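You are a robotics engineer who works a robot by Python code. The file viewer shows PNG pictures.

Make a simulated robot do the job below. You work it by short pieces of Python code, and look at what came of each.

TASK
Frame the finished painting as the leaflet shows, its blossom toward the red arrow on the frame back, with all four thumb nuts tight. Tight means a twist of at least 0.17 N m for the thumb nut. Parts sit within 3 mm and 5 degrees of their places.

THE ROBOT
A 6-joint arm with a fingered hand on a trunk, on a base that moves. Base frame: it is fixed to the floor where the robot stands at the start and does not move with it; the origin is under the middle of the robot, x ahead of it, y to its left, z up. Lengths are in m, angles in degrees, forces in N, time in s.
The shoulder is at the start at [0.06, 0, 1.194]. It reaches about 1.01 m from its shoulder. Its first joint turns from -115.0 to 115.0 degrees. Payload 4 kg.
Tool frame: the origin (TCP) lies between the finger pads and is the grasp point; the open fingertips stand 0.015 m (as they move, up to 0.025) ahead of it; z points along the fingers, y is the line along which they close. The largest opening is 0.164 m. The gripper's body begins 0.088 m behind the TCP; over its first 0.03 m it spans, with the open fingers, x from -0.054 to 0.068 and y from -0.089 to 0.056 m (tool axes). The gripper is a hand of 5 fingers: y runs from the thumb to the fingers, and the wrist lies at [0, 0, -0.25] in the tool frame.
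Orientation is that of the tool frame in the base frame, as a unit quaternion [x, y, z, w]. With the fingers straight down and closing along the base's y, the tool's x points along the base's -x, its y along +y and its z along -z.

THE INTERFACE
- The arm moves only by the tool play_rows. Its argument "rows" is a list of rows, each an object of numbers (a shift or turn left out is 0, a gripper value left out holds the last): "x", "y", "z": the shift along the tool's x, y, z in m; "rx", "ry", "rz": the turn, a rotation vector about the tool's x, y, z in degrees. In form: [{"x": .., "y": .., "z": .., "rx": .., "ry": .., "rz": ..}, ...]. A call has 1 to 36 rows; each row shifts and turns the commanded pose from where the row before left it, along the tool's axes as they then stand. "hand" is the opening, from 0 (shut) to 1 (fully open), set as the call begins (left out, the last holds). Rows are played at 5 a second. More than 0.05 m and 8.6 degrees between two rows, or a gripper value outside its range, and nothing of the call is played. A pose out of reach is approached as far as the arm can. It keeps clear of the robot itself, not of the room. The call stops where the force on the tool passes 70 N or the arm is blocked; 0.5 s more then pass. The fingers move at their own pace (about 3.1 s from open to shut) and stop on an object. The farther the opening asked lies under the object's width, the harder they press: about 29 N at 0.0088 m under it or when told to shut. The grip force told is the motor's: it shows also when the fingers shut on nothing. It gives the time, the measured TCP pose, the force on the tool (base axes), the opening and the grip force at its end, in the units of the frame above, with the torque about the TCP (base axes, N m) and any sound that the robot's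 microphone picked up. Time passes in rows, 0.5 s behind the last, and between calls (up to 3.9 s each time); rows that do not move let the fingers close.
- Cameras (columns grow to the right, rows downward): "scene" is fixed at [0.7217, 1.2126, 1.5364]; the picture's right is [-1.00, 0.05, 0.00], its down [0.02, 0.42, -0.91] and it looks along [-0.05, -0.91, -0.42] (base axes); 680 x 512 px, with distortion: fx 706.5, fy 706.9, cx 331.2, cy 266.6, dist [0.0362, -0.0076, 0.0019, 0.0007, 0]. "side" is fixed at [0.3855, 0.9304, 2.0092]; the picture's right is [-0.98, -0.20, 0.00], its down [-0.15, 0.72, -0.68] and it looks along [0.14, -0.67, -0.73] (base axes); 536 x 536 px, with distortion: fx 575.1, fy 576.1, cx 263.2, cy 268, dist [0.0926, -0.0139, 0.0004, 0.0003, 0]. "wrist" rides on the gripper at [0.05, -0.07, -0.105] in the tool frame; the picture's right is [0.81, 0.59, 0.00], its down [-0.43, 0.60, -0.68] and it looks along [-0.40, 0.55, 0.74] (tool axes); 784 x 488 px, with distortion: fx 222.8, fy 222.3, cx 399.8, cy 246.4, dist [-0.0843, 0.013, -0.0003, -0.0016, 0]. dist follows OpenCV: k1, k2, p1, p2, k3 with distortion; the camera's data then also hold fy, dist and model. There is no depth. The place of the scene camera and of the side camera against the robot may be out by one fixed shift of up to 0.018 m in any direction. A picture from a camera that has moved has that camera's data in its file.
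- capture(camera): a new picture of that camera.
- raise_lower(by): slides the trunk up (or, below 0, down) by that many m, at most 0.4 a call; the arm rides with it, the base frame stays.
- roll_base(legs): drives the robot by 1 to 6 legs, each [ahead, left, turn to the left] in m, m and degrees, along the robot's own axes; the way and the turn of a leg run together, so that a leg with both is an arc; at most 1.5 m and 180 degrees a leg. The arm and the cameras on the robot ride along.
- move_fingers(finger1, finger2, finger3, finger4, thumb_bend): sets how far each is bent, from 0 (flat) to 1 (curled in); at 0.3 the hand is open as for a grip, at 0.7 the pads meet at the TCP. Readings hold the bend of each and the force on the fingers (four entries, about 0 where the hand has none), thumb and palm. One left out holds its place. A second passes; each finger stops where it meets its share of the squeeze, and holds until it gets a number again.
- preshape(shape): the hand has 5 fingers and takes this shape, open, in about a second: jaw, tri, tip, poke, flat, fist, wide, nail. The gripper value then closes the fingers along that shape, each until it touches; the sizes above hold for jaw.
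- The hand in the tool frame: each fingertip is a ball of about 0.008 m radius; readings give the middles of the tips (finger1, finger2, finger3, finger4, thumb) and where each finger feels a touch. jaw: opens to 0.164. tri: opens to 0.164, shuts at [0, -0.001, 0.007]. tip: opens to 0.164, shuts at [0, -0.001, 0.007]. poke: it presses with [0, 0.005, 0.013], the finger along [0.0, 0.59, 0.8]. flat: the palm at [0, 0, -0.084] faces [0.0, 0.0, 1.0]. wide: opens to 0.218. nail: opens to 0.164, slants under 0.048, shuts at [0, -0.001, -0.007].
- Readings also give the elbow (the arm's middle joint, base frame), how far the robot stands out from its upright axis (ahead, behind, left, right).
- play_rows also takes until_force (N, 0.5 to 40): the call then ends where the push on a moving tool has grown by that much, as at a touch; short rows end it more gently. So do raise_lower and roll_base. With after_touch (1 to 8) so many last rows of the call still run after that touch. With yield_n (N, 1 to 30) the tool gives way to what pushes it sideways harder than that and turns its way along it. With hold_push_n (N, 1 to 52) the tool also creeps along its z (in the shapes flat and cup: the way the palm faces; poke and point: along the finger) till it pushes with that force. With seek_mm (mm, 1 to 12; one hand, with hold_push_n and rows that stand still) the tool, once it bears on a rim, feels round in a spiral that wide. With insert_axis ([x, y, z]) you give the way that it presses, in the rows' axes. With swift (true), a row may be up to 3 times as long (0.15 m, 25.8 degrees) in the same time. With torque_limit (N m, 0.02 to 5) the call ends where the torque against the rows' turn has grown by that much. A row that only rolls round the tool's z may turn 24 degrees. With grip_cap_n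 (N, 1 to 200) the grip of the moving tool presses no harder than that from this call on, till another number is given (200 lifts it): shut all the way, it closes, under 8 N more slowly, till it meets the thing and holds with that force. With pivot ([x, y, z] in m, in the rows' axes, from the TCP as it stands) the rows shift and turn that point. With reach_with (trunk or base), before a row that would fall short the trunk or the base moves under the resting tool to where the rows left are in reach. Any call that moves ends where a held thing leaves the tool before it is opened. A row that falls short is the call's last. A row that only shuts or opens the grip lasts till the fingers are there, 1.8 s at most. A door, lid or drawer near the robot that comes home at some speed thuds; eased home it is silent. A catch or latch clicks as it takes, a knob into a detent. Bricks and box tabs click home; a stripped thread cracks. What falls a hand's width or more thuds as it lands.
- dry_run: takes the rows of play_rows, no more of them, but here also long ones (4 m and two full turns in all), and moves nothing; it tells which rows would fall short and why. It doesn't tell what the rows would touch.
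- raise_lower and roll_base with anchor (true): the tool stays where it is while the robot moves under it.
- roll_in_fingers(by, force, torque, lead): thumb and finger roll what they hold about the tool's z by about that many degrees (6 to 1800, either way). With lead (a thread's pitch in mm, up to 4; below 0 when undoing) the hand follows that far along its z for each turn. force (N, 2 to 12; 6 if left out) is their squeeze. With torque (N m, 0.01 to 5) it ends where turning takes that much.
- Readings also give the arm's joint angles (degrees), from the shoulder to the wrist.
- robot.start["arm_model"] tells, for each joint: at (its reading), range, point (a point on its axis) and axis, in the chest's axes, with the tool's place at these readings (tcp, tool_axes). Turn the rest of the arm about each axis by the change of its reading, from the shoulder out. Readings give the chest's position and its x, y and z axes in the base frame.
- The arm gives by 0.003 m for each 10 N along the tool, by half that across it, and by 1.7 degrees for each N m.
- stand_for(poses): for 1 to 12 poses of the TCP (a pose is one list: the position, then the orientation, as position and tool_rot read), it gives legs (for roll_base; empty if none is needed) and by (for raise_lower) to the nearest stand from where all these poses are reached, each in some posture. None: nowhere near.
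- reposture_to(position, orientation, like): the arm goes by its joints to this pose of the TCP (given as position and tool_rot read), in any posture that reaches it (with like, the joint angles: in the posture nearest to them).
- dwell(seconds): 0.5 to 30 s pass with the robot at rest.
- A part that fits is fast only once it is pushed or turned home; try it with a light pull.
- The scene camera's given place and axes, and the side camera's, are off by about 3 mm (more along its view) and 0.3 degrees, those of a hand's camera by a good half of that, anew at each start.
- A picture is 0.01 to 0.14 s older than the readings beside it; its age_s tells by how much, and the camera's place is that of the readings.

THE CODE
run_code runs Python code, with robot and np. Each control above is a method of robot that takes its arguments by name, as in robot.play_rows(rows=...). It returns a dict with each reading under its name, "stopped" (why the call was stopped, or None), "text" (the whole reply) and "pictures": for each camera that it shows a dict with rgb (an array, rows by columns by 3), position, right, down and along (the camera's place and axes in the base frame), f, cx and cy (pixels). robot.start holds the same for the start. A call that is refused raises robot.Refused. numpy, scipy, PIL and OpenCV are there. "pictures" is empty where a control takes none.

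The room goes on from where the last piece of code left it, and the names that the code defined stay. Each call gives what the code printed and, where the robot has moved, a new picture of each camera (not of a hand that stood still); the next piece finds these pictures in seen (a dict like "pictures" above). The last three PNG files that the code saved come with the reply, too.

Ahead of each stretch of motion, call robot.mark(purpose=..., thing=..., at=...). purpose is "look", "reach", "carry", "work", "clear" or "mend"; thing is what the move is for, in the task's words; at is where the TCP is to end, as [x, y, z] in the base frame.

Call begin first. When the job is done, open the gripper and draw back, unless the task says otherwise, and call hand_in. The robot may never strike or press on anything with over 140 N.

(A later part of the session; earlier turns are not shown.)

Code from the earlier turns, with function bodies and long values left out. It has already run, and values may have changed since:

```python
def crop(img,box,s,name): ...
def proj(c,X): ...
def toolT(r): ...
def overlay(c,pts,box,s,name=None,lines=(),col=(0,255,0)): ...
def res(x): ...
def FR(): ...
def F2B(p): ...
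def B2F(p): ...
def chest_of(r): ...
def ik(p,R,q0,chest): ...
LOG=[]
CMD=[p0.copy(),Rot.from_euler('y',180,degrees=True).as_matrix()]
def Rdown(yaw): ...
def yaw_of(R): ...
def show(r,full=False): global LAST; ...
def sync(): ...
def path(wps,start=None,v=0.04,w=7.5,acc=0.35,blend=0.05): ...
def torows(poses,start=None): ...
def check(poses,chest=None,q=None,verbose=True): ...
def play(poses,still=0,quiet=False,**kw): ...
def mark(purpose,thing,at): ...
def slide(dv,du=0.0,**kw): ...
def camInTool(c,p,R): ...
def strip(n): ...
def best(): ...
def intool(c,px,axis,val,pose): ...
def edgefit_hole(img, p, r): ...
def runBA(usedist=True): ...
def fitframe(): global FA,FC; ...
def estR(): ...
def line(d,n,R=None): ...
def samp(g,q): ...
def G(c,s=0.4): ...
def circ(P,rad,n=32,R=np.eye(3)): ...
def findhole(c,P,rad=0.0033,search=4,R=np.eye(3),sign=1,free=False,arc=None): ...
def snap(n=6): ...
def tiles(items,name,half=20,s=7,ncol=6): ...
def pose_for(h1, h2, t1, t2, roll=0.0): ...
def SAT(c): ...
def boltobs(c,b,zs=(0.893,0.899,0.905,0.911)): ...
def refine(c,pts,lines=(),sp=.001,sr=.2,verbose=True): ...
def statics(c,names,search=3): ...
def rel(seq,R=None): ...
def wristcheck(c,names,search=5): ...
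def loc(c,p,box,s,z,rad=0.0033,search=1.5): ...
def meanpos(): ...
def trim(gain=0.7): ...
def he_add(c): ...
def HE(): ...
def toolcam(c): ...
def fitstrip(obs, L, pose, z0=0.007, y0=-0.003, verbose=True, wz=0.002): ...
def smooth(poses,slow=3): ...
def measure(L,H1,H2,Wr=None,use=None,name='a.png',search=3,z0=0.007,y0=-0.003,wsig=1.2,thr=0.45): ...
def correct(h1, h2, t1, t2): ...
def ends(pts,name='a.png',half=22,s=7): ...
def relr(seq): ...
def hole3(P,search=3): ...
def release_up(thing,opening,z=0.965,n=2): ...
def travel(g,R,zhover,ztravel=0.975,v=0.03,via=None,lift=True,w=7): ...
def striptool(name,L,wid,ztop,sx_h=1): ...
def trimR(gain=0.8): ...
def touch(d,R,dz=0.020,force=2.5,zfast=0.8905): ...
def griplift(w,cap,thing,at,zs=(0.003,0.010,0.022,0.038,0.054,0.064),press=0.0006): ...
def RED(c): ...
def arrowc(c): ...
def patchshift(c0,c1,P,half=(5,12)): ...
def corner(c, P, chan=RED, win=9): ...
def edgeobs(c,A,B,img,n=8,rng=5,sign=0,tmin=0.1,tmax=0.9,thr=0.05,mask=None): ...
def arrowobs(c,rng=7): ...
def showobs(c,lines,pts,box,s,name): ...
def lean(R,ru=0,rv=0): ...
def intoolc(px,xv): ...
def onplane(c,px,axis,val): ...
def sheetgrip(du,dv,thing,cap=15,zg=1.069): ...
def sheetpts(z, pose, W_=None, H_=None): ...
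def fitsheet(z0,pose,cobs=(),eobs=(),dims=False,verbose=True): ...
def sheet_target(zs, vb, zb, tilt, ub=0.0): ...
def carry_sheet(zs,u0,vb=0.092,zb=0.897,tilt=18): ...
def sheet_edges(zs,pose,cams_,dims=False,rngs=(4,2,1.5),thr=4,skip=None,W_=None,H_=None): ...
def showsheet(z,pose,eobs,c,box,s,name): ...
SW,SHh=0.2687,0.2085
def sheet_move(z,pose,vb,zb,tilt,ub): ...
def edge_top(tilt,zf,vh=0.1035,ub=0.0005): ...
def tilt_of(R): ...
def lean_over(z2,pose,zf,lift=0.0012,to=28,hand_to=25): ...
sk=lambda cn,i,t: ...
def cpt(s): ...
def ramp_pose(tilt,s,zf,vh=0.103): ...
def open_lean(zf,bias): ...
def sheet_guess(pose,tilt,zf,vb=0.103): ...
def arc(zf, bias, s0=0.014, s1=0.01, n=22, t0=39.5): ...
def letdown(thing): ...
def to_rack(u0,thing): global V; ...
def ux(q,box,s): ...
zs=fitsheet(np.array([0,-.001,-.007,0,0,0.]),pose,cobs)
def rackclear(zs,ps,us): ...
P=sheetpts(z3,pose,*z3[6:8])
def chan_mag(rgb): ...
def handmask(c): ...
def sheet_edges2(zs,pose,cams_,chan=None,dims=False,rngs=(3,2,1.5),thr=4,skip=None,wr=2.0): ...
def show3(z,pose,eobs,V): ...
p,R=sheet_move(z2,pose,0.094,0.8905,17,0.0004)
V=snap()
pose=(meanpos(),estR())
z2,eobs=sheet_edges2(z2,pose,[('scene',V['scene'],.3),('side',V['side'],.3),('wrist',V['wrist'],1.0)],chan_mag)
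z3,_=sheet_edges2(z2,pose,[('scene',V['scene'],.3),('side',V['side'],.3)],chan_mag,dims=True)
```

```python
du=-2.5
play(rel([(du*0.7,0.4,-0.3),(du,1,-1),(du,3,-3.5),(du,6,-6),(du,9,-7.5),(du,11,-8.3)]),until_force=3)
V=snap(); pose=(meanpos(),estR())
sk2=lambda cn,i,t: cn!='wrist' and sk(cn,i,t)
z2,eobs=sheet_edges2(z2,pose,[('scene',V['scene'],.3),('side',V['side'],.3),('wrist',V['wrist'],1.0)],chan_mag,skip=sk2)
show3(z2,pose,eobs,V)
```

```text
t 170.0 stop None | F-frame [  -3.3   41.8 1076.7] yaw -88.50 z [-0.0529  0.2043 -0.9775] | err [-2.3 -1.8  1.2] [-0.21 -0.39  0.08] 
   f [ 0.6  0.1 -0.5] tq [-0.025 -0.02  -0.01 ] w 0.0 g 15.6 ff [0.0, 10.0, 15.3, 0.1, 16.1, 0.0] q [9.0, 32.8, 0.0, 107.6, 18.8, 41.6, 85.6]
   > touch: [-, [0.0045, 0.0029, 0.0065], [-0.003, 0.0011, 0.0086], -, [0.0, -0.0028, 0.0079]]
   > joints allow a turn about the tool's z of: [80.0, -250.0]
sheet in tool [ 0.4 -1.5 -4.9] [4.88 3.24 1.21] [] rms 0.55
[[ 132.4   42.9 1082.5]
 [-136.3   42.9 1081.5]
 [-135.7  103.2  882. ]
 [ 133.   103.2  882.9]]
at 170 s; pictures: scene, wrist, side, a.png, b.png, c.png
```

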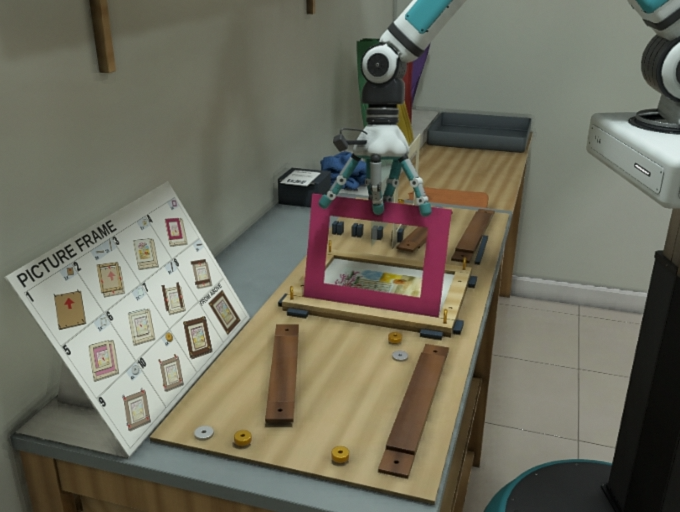

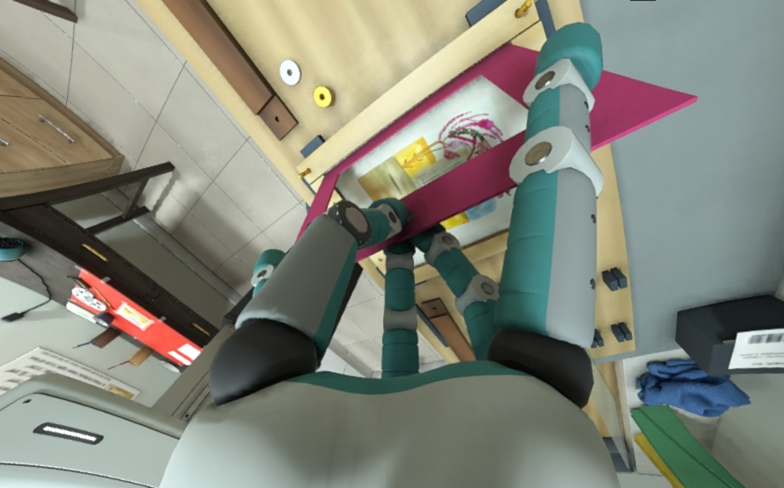

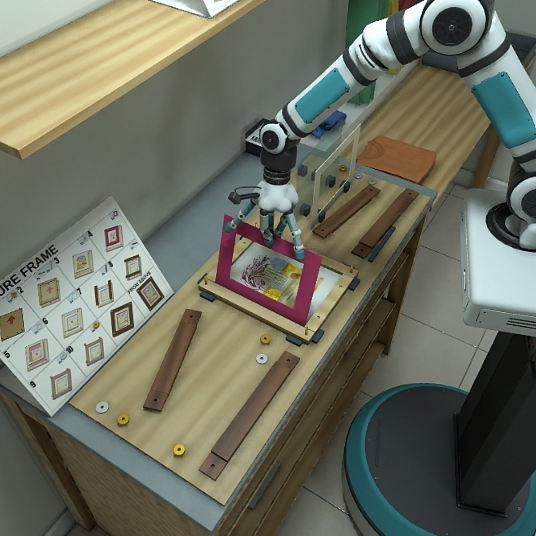

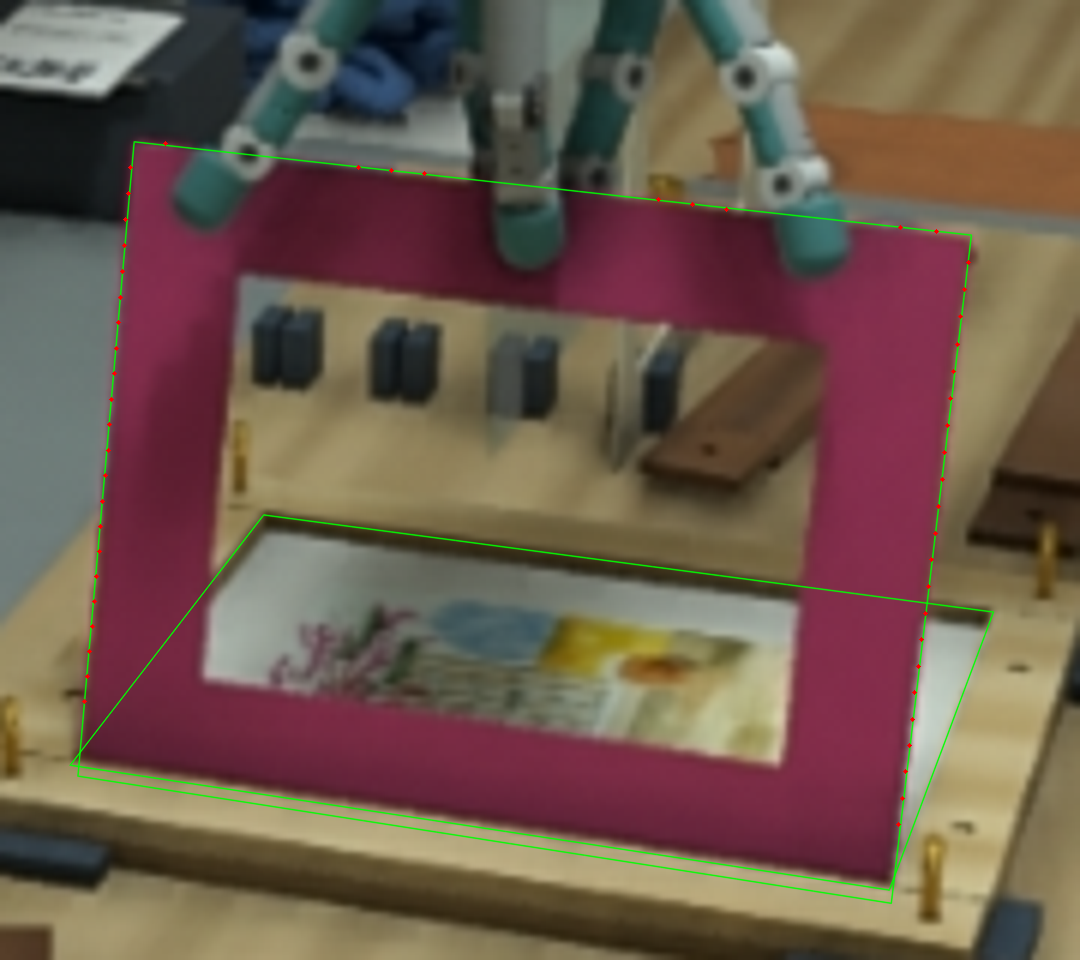

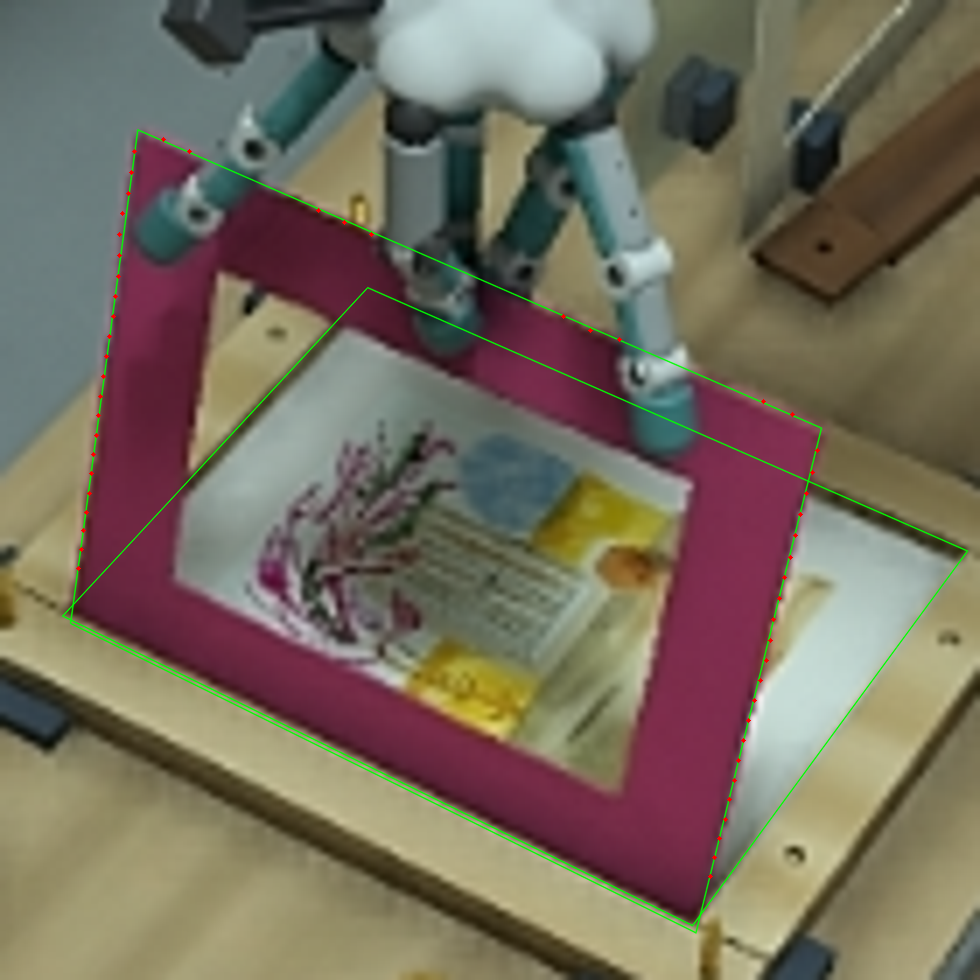

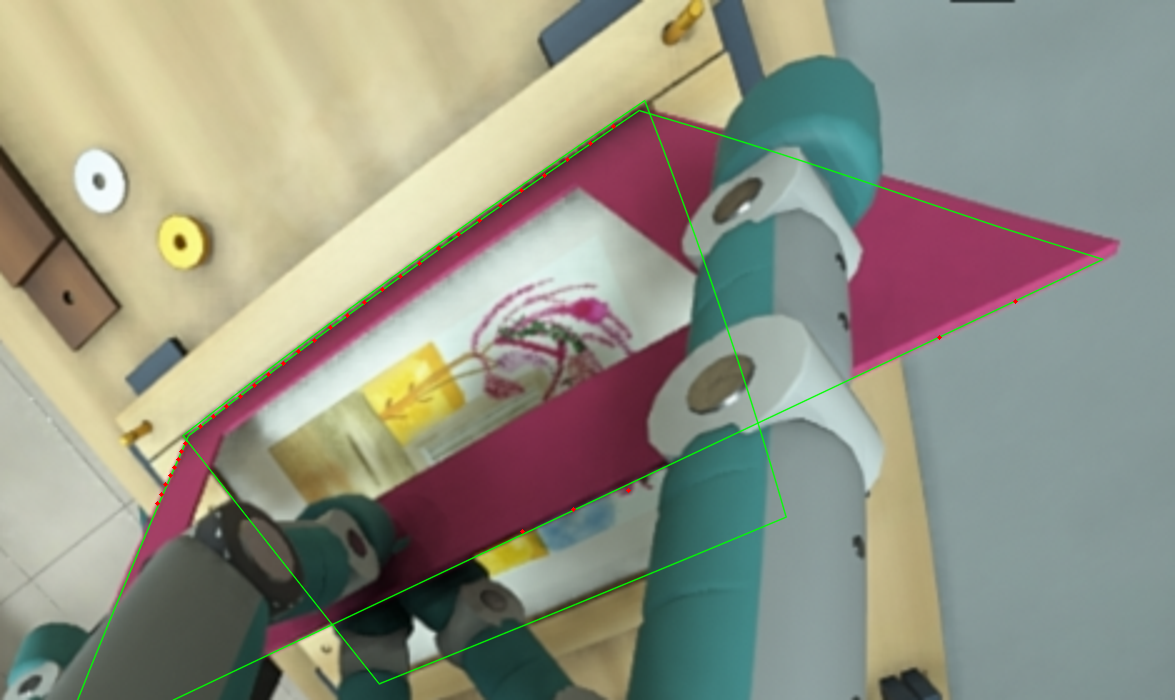

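```python
zf=0.881
mark('work','magenta mat',ramp_pose(84,0.010,zf)[0])
ps=lean_over(z2,pose,zf)
ps=[(p+FR()@np.array([0.0012*min(1,k/4),0,0]),R) for k,(p,R) in enumerate(ps)]
play(ps)
V=snap(); pose=(meanpos(),estR())
zg=sheet_guess(pose,28,zf)
z2,eobs=sheet_edges2(zg,pose,[('scene',V['scene'],.3),('side',V['side'],.3)],chan_mag,skip=sk2,rngs=(4,2,1.5))
show3(z2,pose,eobs,V)
```

```text
tilt 16.986027166334786 hand 12.023946567071839 top above its resting height by 0.0025491202213379083
t 172.3 stop None | F-frame [  -0.7    6.4 1060.1] yaw -88.70 z [-0.0568  0.4224 -0.9046] | err [-0.8 -1.5  1.4] [ 0.02 -0.07 -0.19] 
   f [-0.5 -1.7  2. ] tq [-0.009 -0.004  0.   ] w 0.0 g 15.1 ff [0.1, 10.5, 16.1, 0.0, 17.0, 0.0] q [19.1, 36.1, 0.0, 108.7, 37.2, 44.5, 60.3]
   > touch: [-, [0.0042, 0.0023, 0.0071], [-0.0028, 0.0018, 0.0086], -, [0.0004, -0.0032, 0.0081]]
   > joints allow a turn about the tool's z of: [110.0, -230.0]
sheet in tool [-0.5 -1.3 -4.6] [2.58 3.54 1.31] [] rms 0.33
[[ 133.7    4.5 1065.8]
 [-135.     5.5 1065. ]
 [-134.   102.2  880.3]
 [ 134.7  101.2  881.1]]
at 172 s; pictures: scene, wrist, side, a.png, b.png, c.png
```

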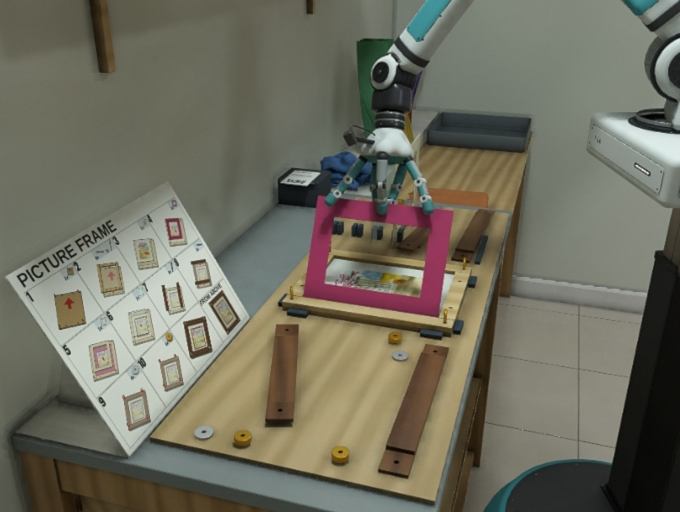

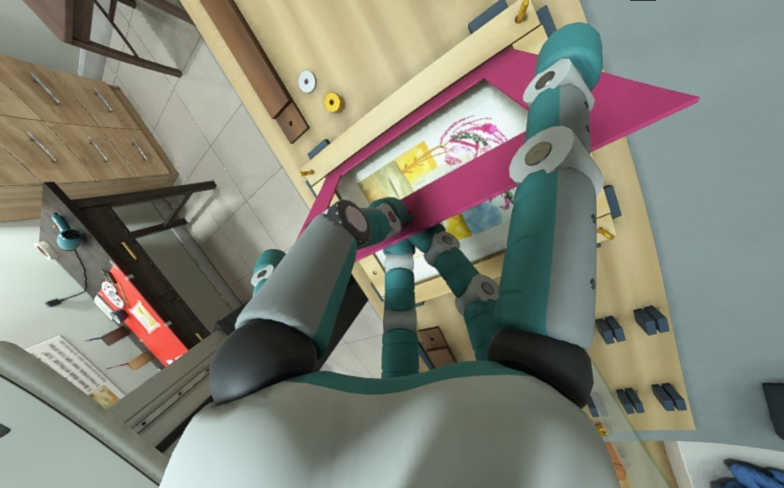

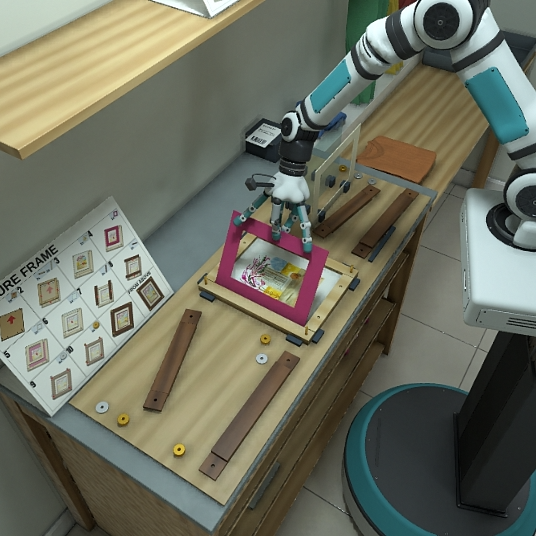

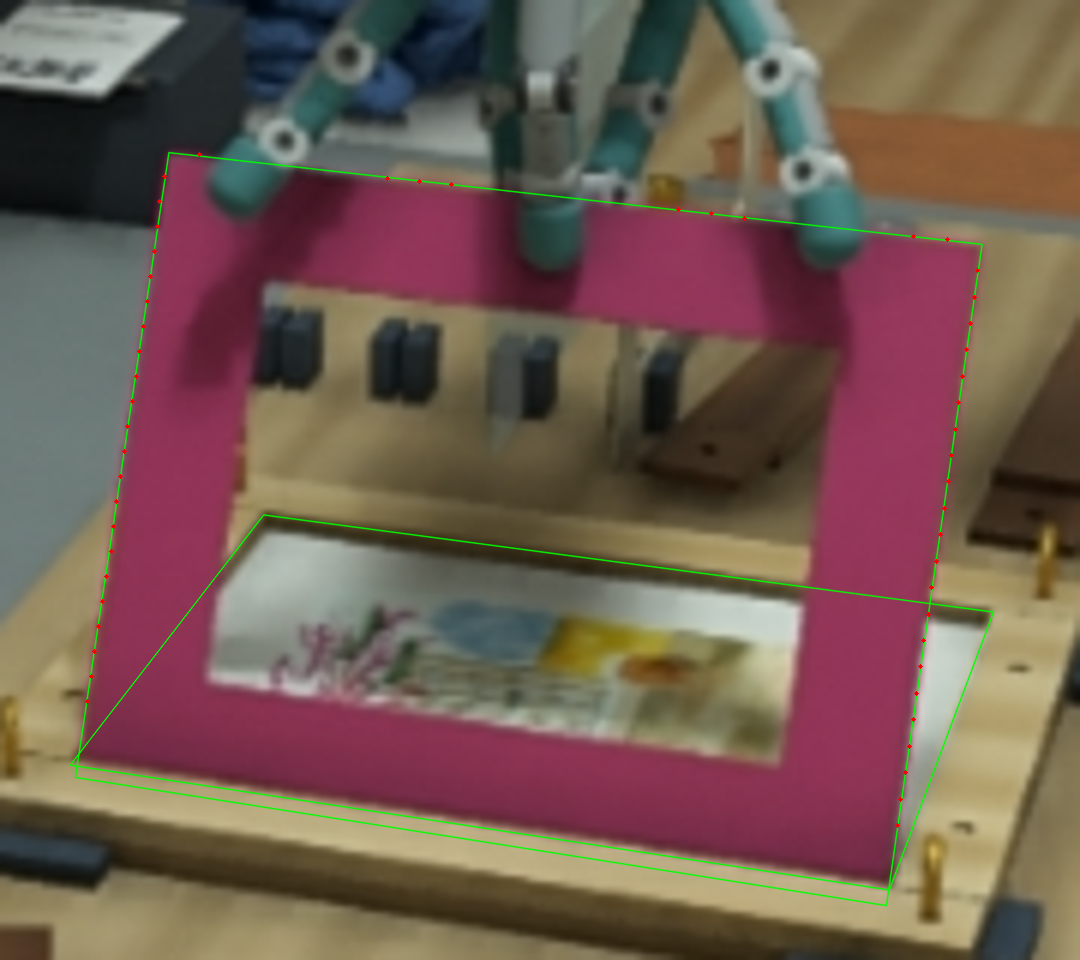

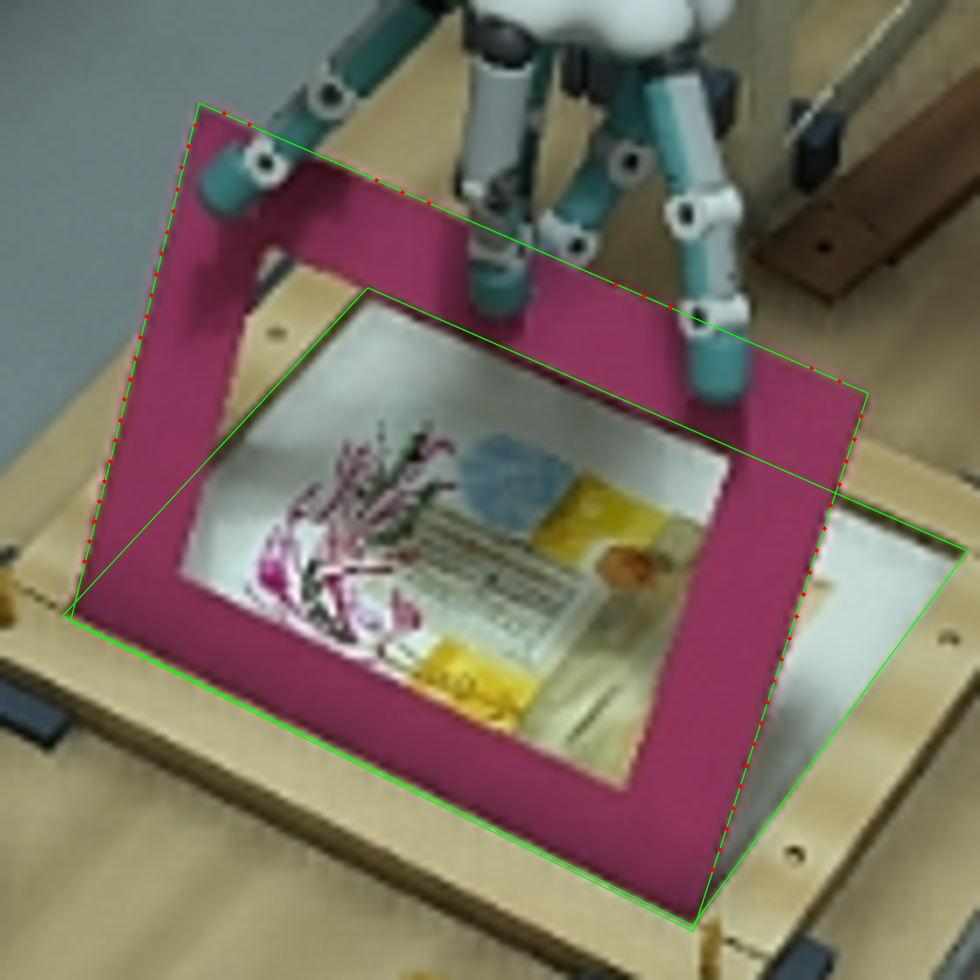

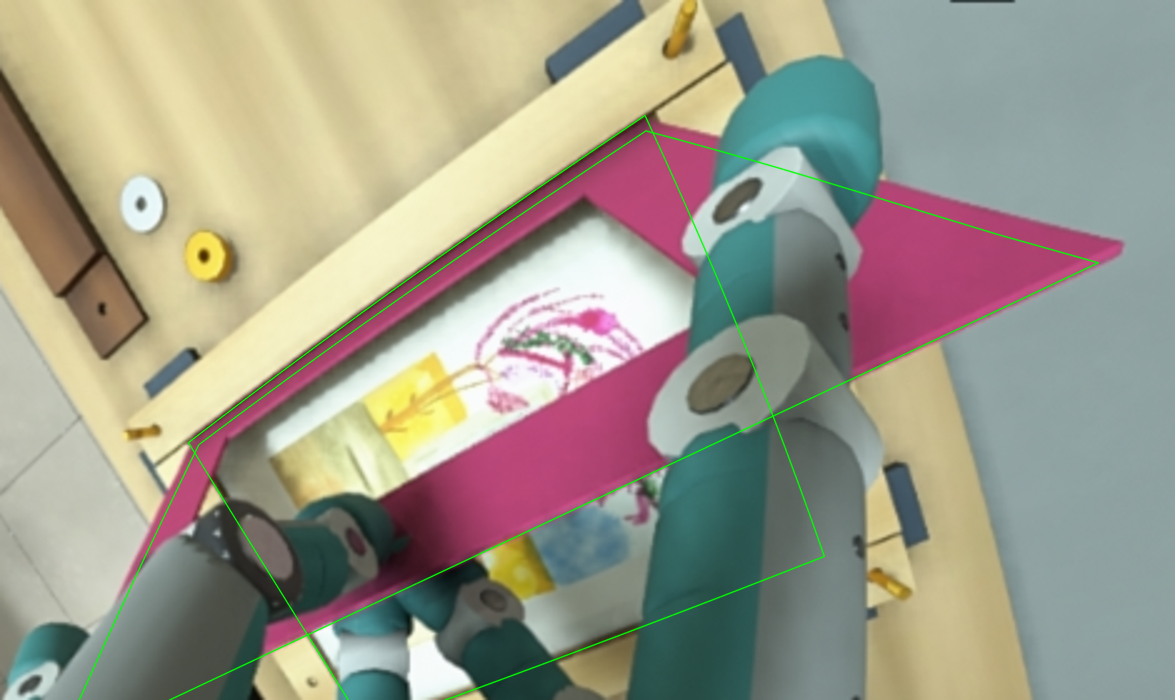

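```python
bias=CMD[0]-pose[0]; play(open_lean(zf,bias),hand=0.10/0.164)
V=snap(); pose=(meanpos(),estR())
zg=sheet_guess(pose,39.5,zf)
z2,eobs=sheet_edges2(zg,pose,[('scene',V['scene'],.3),('side',V['side'],.3)],chan_mag,skip=sk2,rngs=(4,2,1.5))
showsheet(z2,pose,eobs,V['scene'],(290,170,470,330),6,'a.png'); showsheet(z2,pose,eobs,V['side'],(205,195,345,335),7,'b.png')
```

```text
shift in tool [ 0.9 -0.5 10. ]
t 176.9 stop None | F-frame [  -1.4   11.9 1050.9] yaw -89.96 z [-0.005   0.4258 -0.9048] | err [-1.8 -0.8  1.1] [0.2  0.24 0.16] 
   f [ 0.2 -0.9  0.4] tq [-0.011  0.028  0.02 ] w 0.0997 g 0.0 ff [0.0, 0.1, 0.1, 0.0, 0.0, 0.0] q [18.6, 35.9, 0.0, 111.2, 41.4, 40.1, 58.0]
   > joints allow a turn about the tool's z of: [110.0, -230.0]
sheet in tool [-0.  41.5 -8.7] [14.41  0.55  0.26] [] rms 0.74
[[ 133.4  -31.  1041.7]
 [-135.3  -29.3 1041.4]
 [-134.3  103.6  880.8]
 [ 134.4  101.9  881. ]]
at 177 s; pictures: scene, wrist, side, a.png, b.png
```

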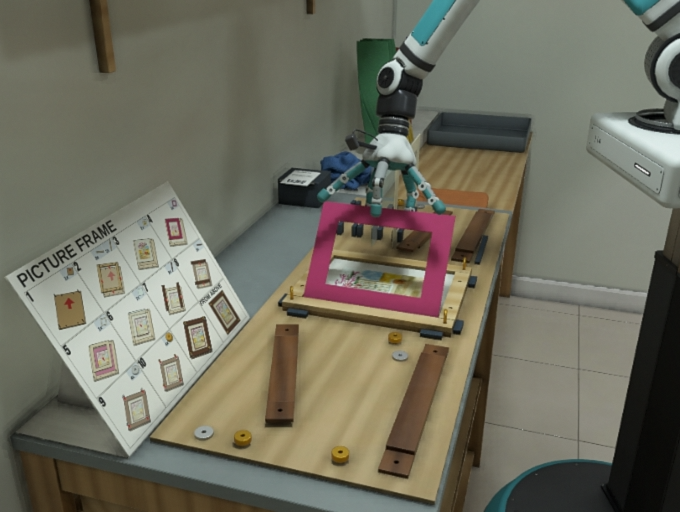

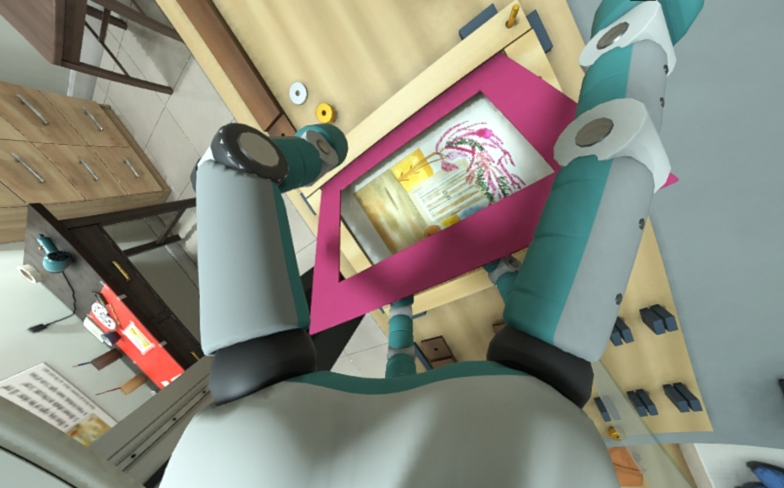

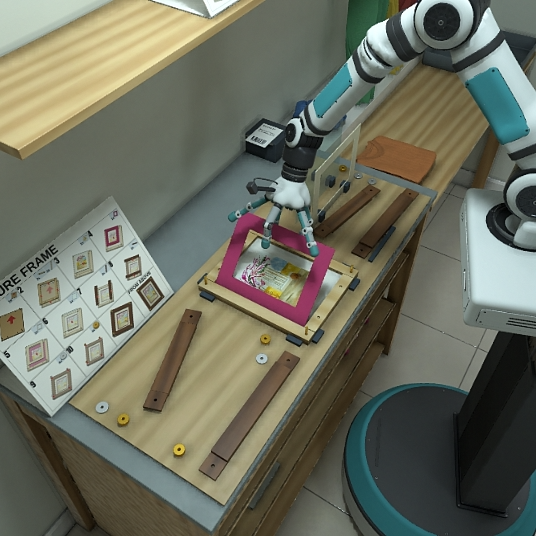

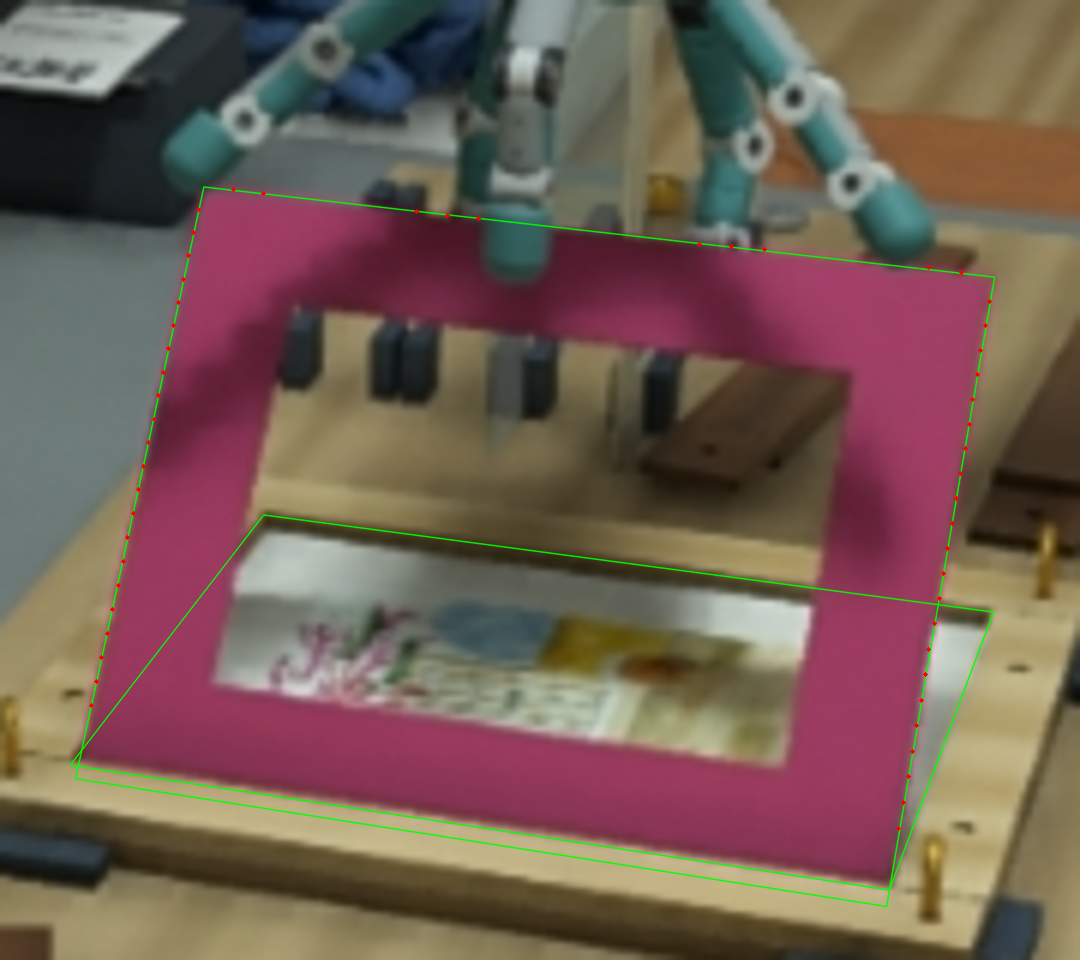

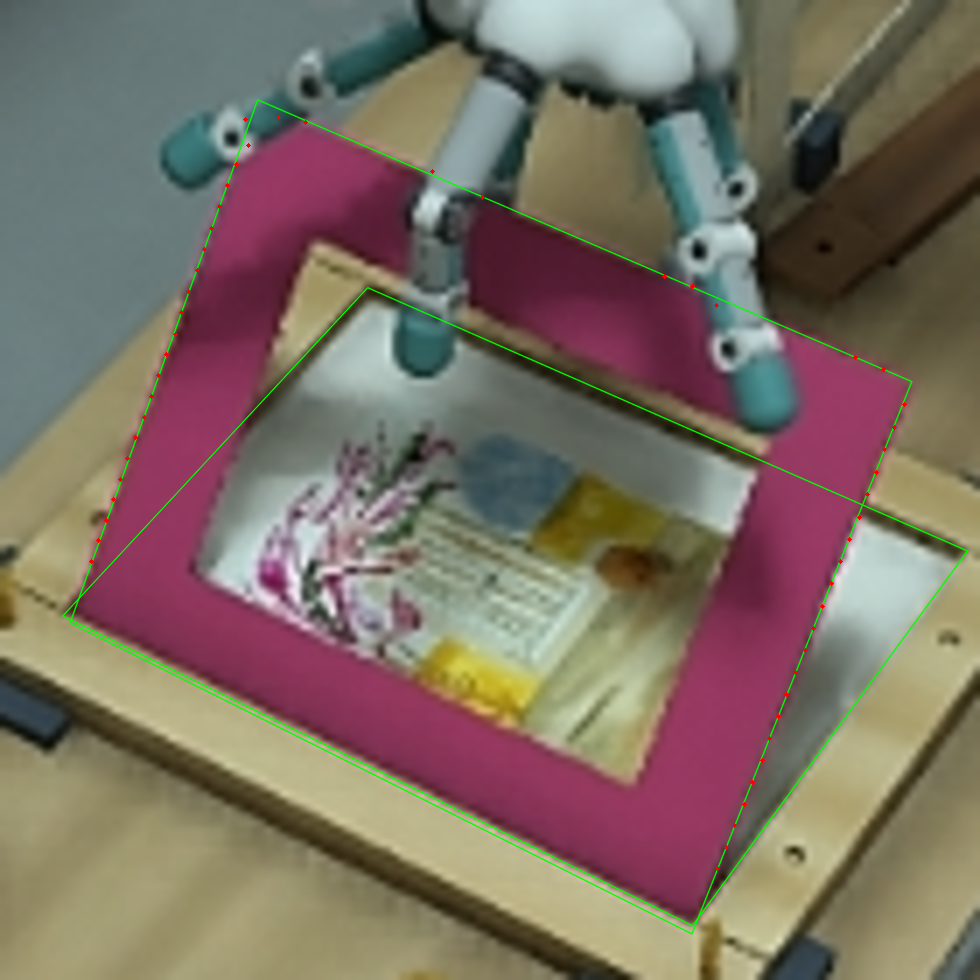

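```python
bias=CMD[0]-pose[0]; r=play(arc(zf,bias))
V=snap(); pose=(meanpos(),estR())
crop(V['side']['rgb'],(195,205,365,350),6,'a.png')
if not r['stopped']:
    letdown('magenta mat')
    V=snap(); pose=(meanpos(),estR())
    crop(V['side']['rgb'],(195,205,365,350),6,'b.png'); crop(V['scene']['rgb'],(275,225,485,345),5,'c.png')
```

```text
end tilt 81.49999999999935
t 182.0 stop None | F-frame [  2.8 -64.8 926. ] yaw -90.11 z [ 0.002   0.4249 -0.9052] | err [ 1.3 -1.4  1.8] [ 0.14 -0.06 -0.14] 
   f [0.2 0.2 0.5] tq [-0.009 -0.004 -0.01 ] w 0.0998 g 0.0 ff [0.0, 0.0, 0.3, 0.0, 0.0, 0.0] q [27.3, 53.4, 0.0, 104.5, 47.6, 34.8, 40.7]
   > joints allow a turn about the tool's z of: [130.0, -210.0]
t 183.6 stop None | F-frame [ -0.3 -77.3 926.3] yaw -90.26 z [ 0.0008  0.4228 -0.9062] | err [-1.7  0.1  2.1] [ 0.01  0.05 -0.23] 
   f [1.2 2.2 3.3] tq [-0.073 -0.006  0.   ] w 0.0991 g 0.0 ff [0.0, 1.4, 2.0, 0.0, 0.0, 0.0] q [28.8, 53.4, 0.0, 104.4, 46.5, 35.2, 40.3]
   > touch: [-, [0.0313, 0.0505, 0.0164], [-0.0303, 0.0488, 0.0158], -, -]
   > joints allow a turn about the tool's z of: [130.0, -210.0]
at 184 s; pictures: scene, wrist, side, a.png, b.png, c.png
```

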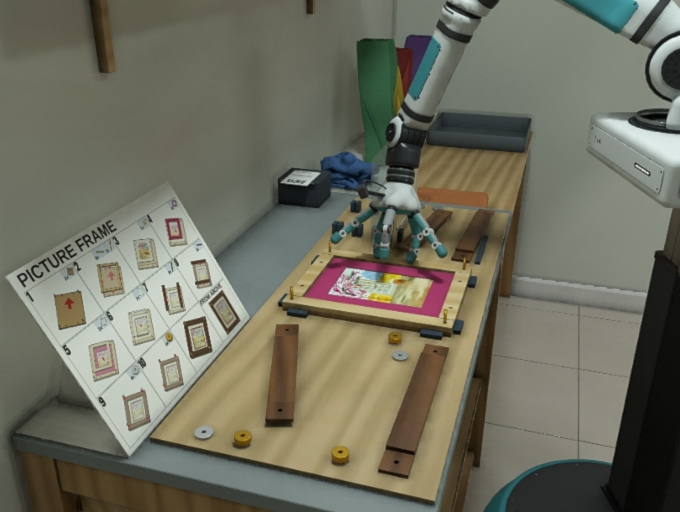

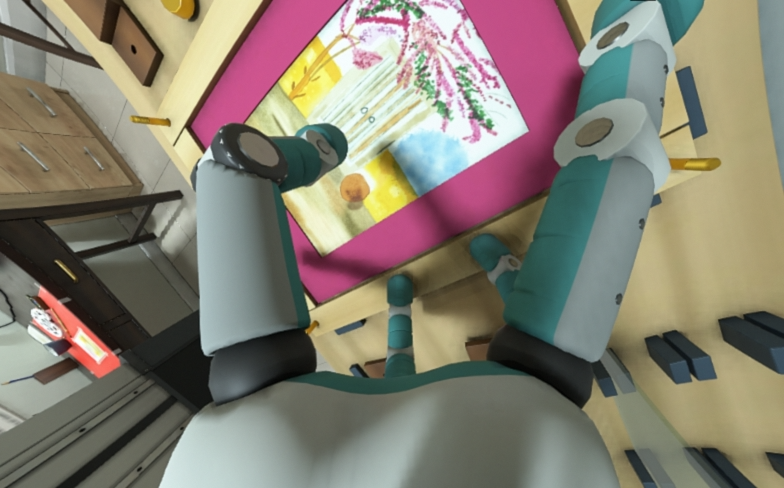

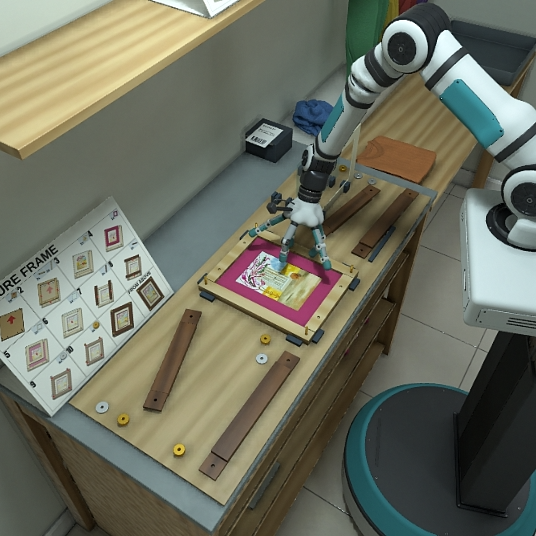

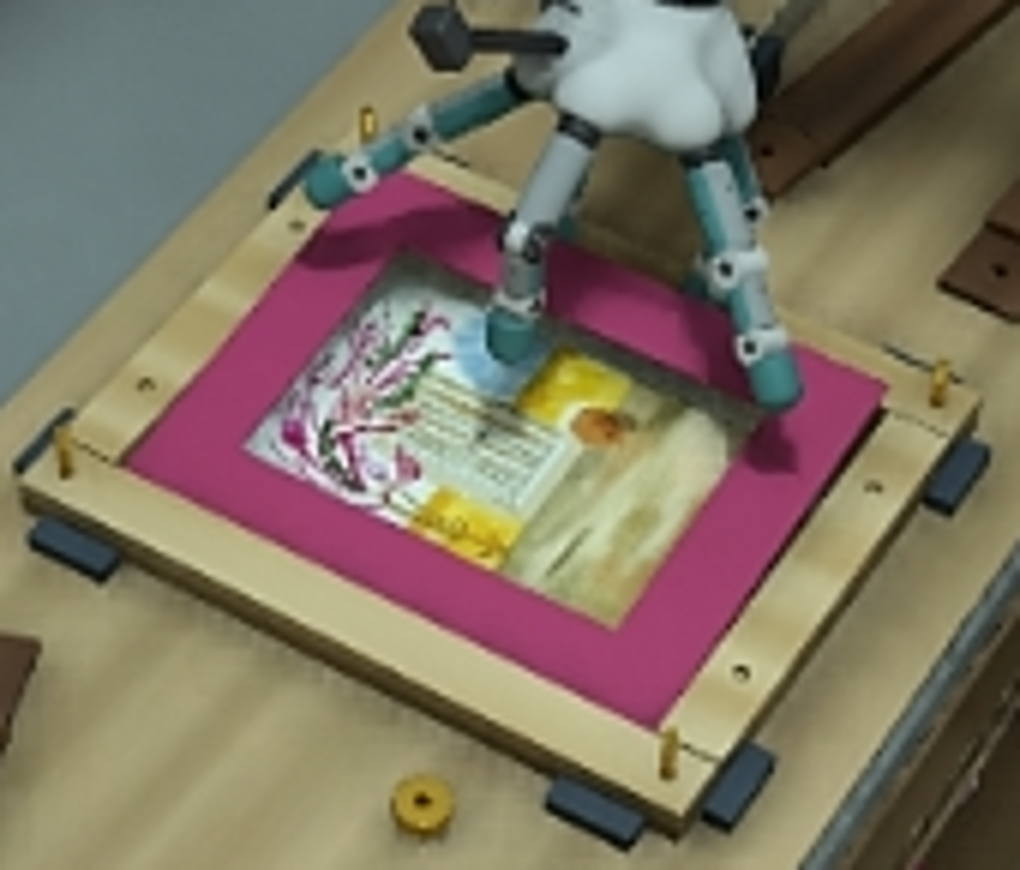

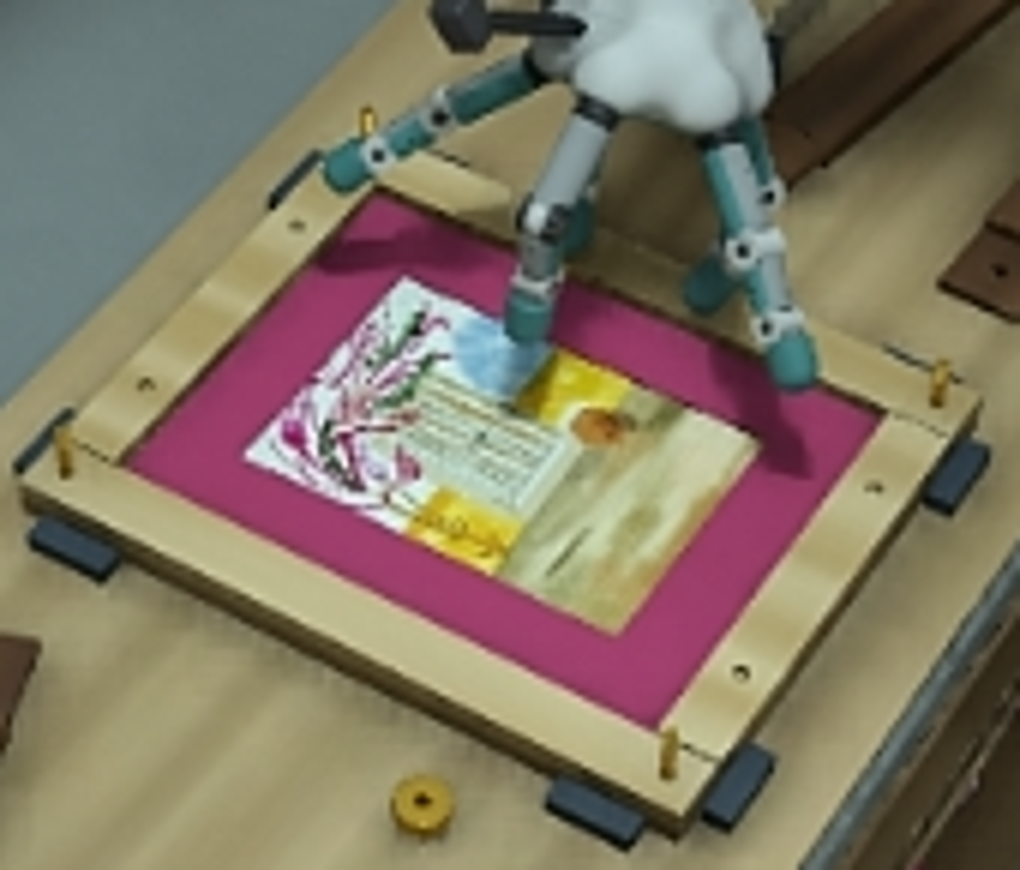

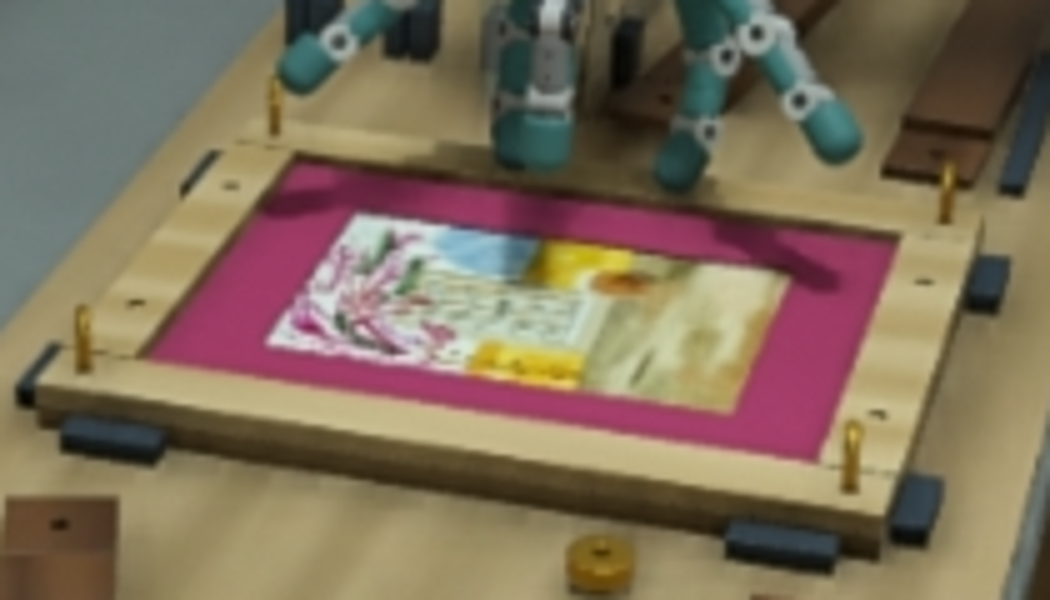

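```python
for L_ in LOG[-22:]:
    p,R=toolT(L_); t=[l for l in L_['text'].split('\n') if l.startswith('touch')]
    if p[2]<0.94: print(L_['clock'],np.round(B2F(p)*1000,1),np.round(np.array(L_['ft_force'])@FR(),1),L_['finger forces'],t)
def rect(u0,u1,v0,v1,z): return [F2B([u,v,z]) for u,v in [(u0,v0),(u0,v1),(u1,v1),(u1,v0),(u0,v0)]]
Ls=[rect(-.135,.135,-.105,.105,0.8875),rect(-.165,.165,-.135,.135,0.8875)]
overlay(V['wrist'],[F2B([u,v,0.8875]) for u in (-.15,.15) for v in (-.12,.12)],(100,0,784,400),2,'a.png',lines=Ls)
overlay(V['scene'],[],(275,225,485,345),6,'b.png',lines=Ls)
overlay(V['side'],[],(195,205,365,350),6,'c.png',lines=Ls);
```

```text
146.9 [ -0.6 -65.5 926.4] [ 0.6 -0.6 -0.4] [0.0, 0.3, 0.3, 0.0, 0.0, 0.0] ['touch: [-, [0.0356, 0.0428, -0.0008], -, -, -]']
148.4 [ -1.1 -77.9 925.8] [ 0.1 -1.  -0.4] [0.0, 0.1, 0.1, 0.0, 0.0, 0.0] []
182.0 [  2.8 -64.8 926. ] [0.2 0.2 0.5] [0.0, 0.0, 0.3, 0.0, 0.0, 0.0] []
183.6 [ -0.3 -77.3 926.3] [1.2 2.2 3.3] [0.0, 1.4, 2.0, 0.0, 0.0, 0.0] ['touch: [-, [0.0313, 0.0505, 0.0164], [-0.0303, 0.0488, 0.0158], -, -]']
at 184 s; pictures: a.png, b.png, c.png
```

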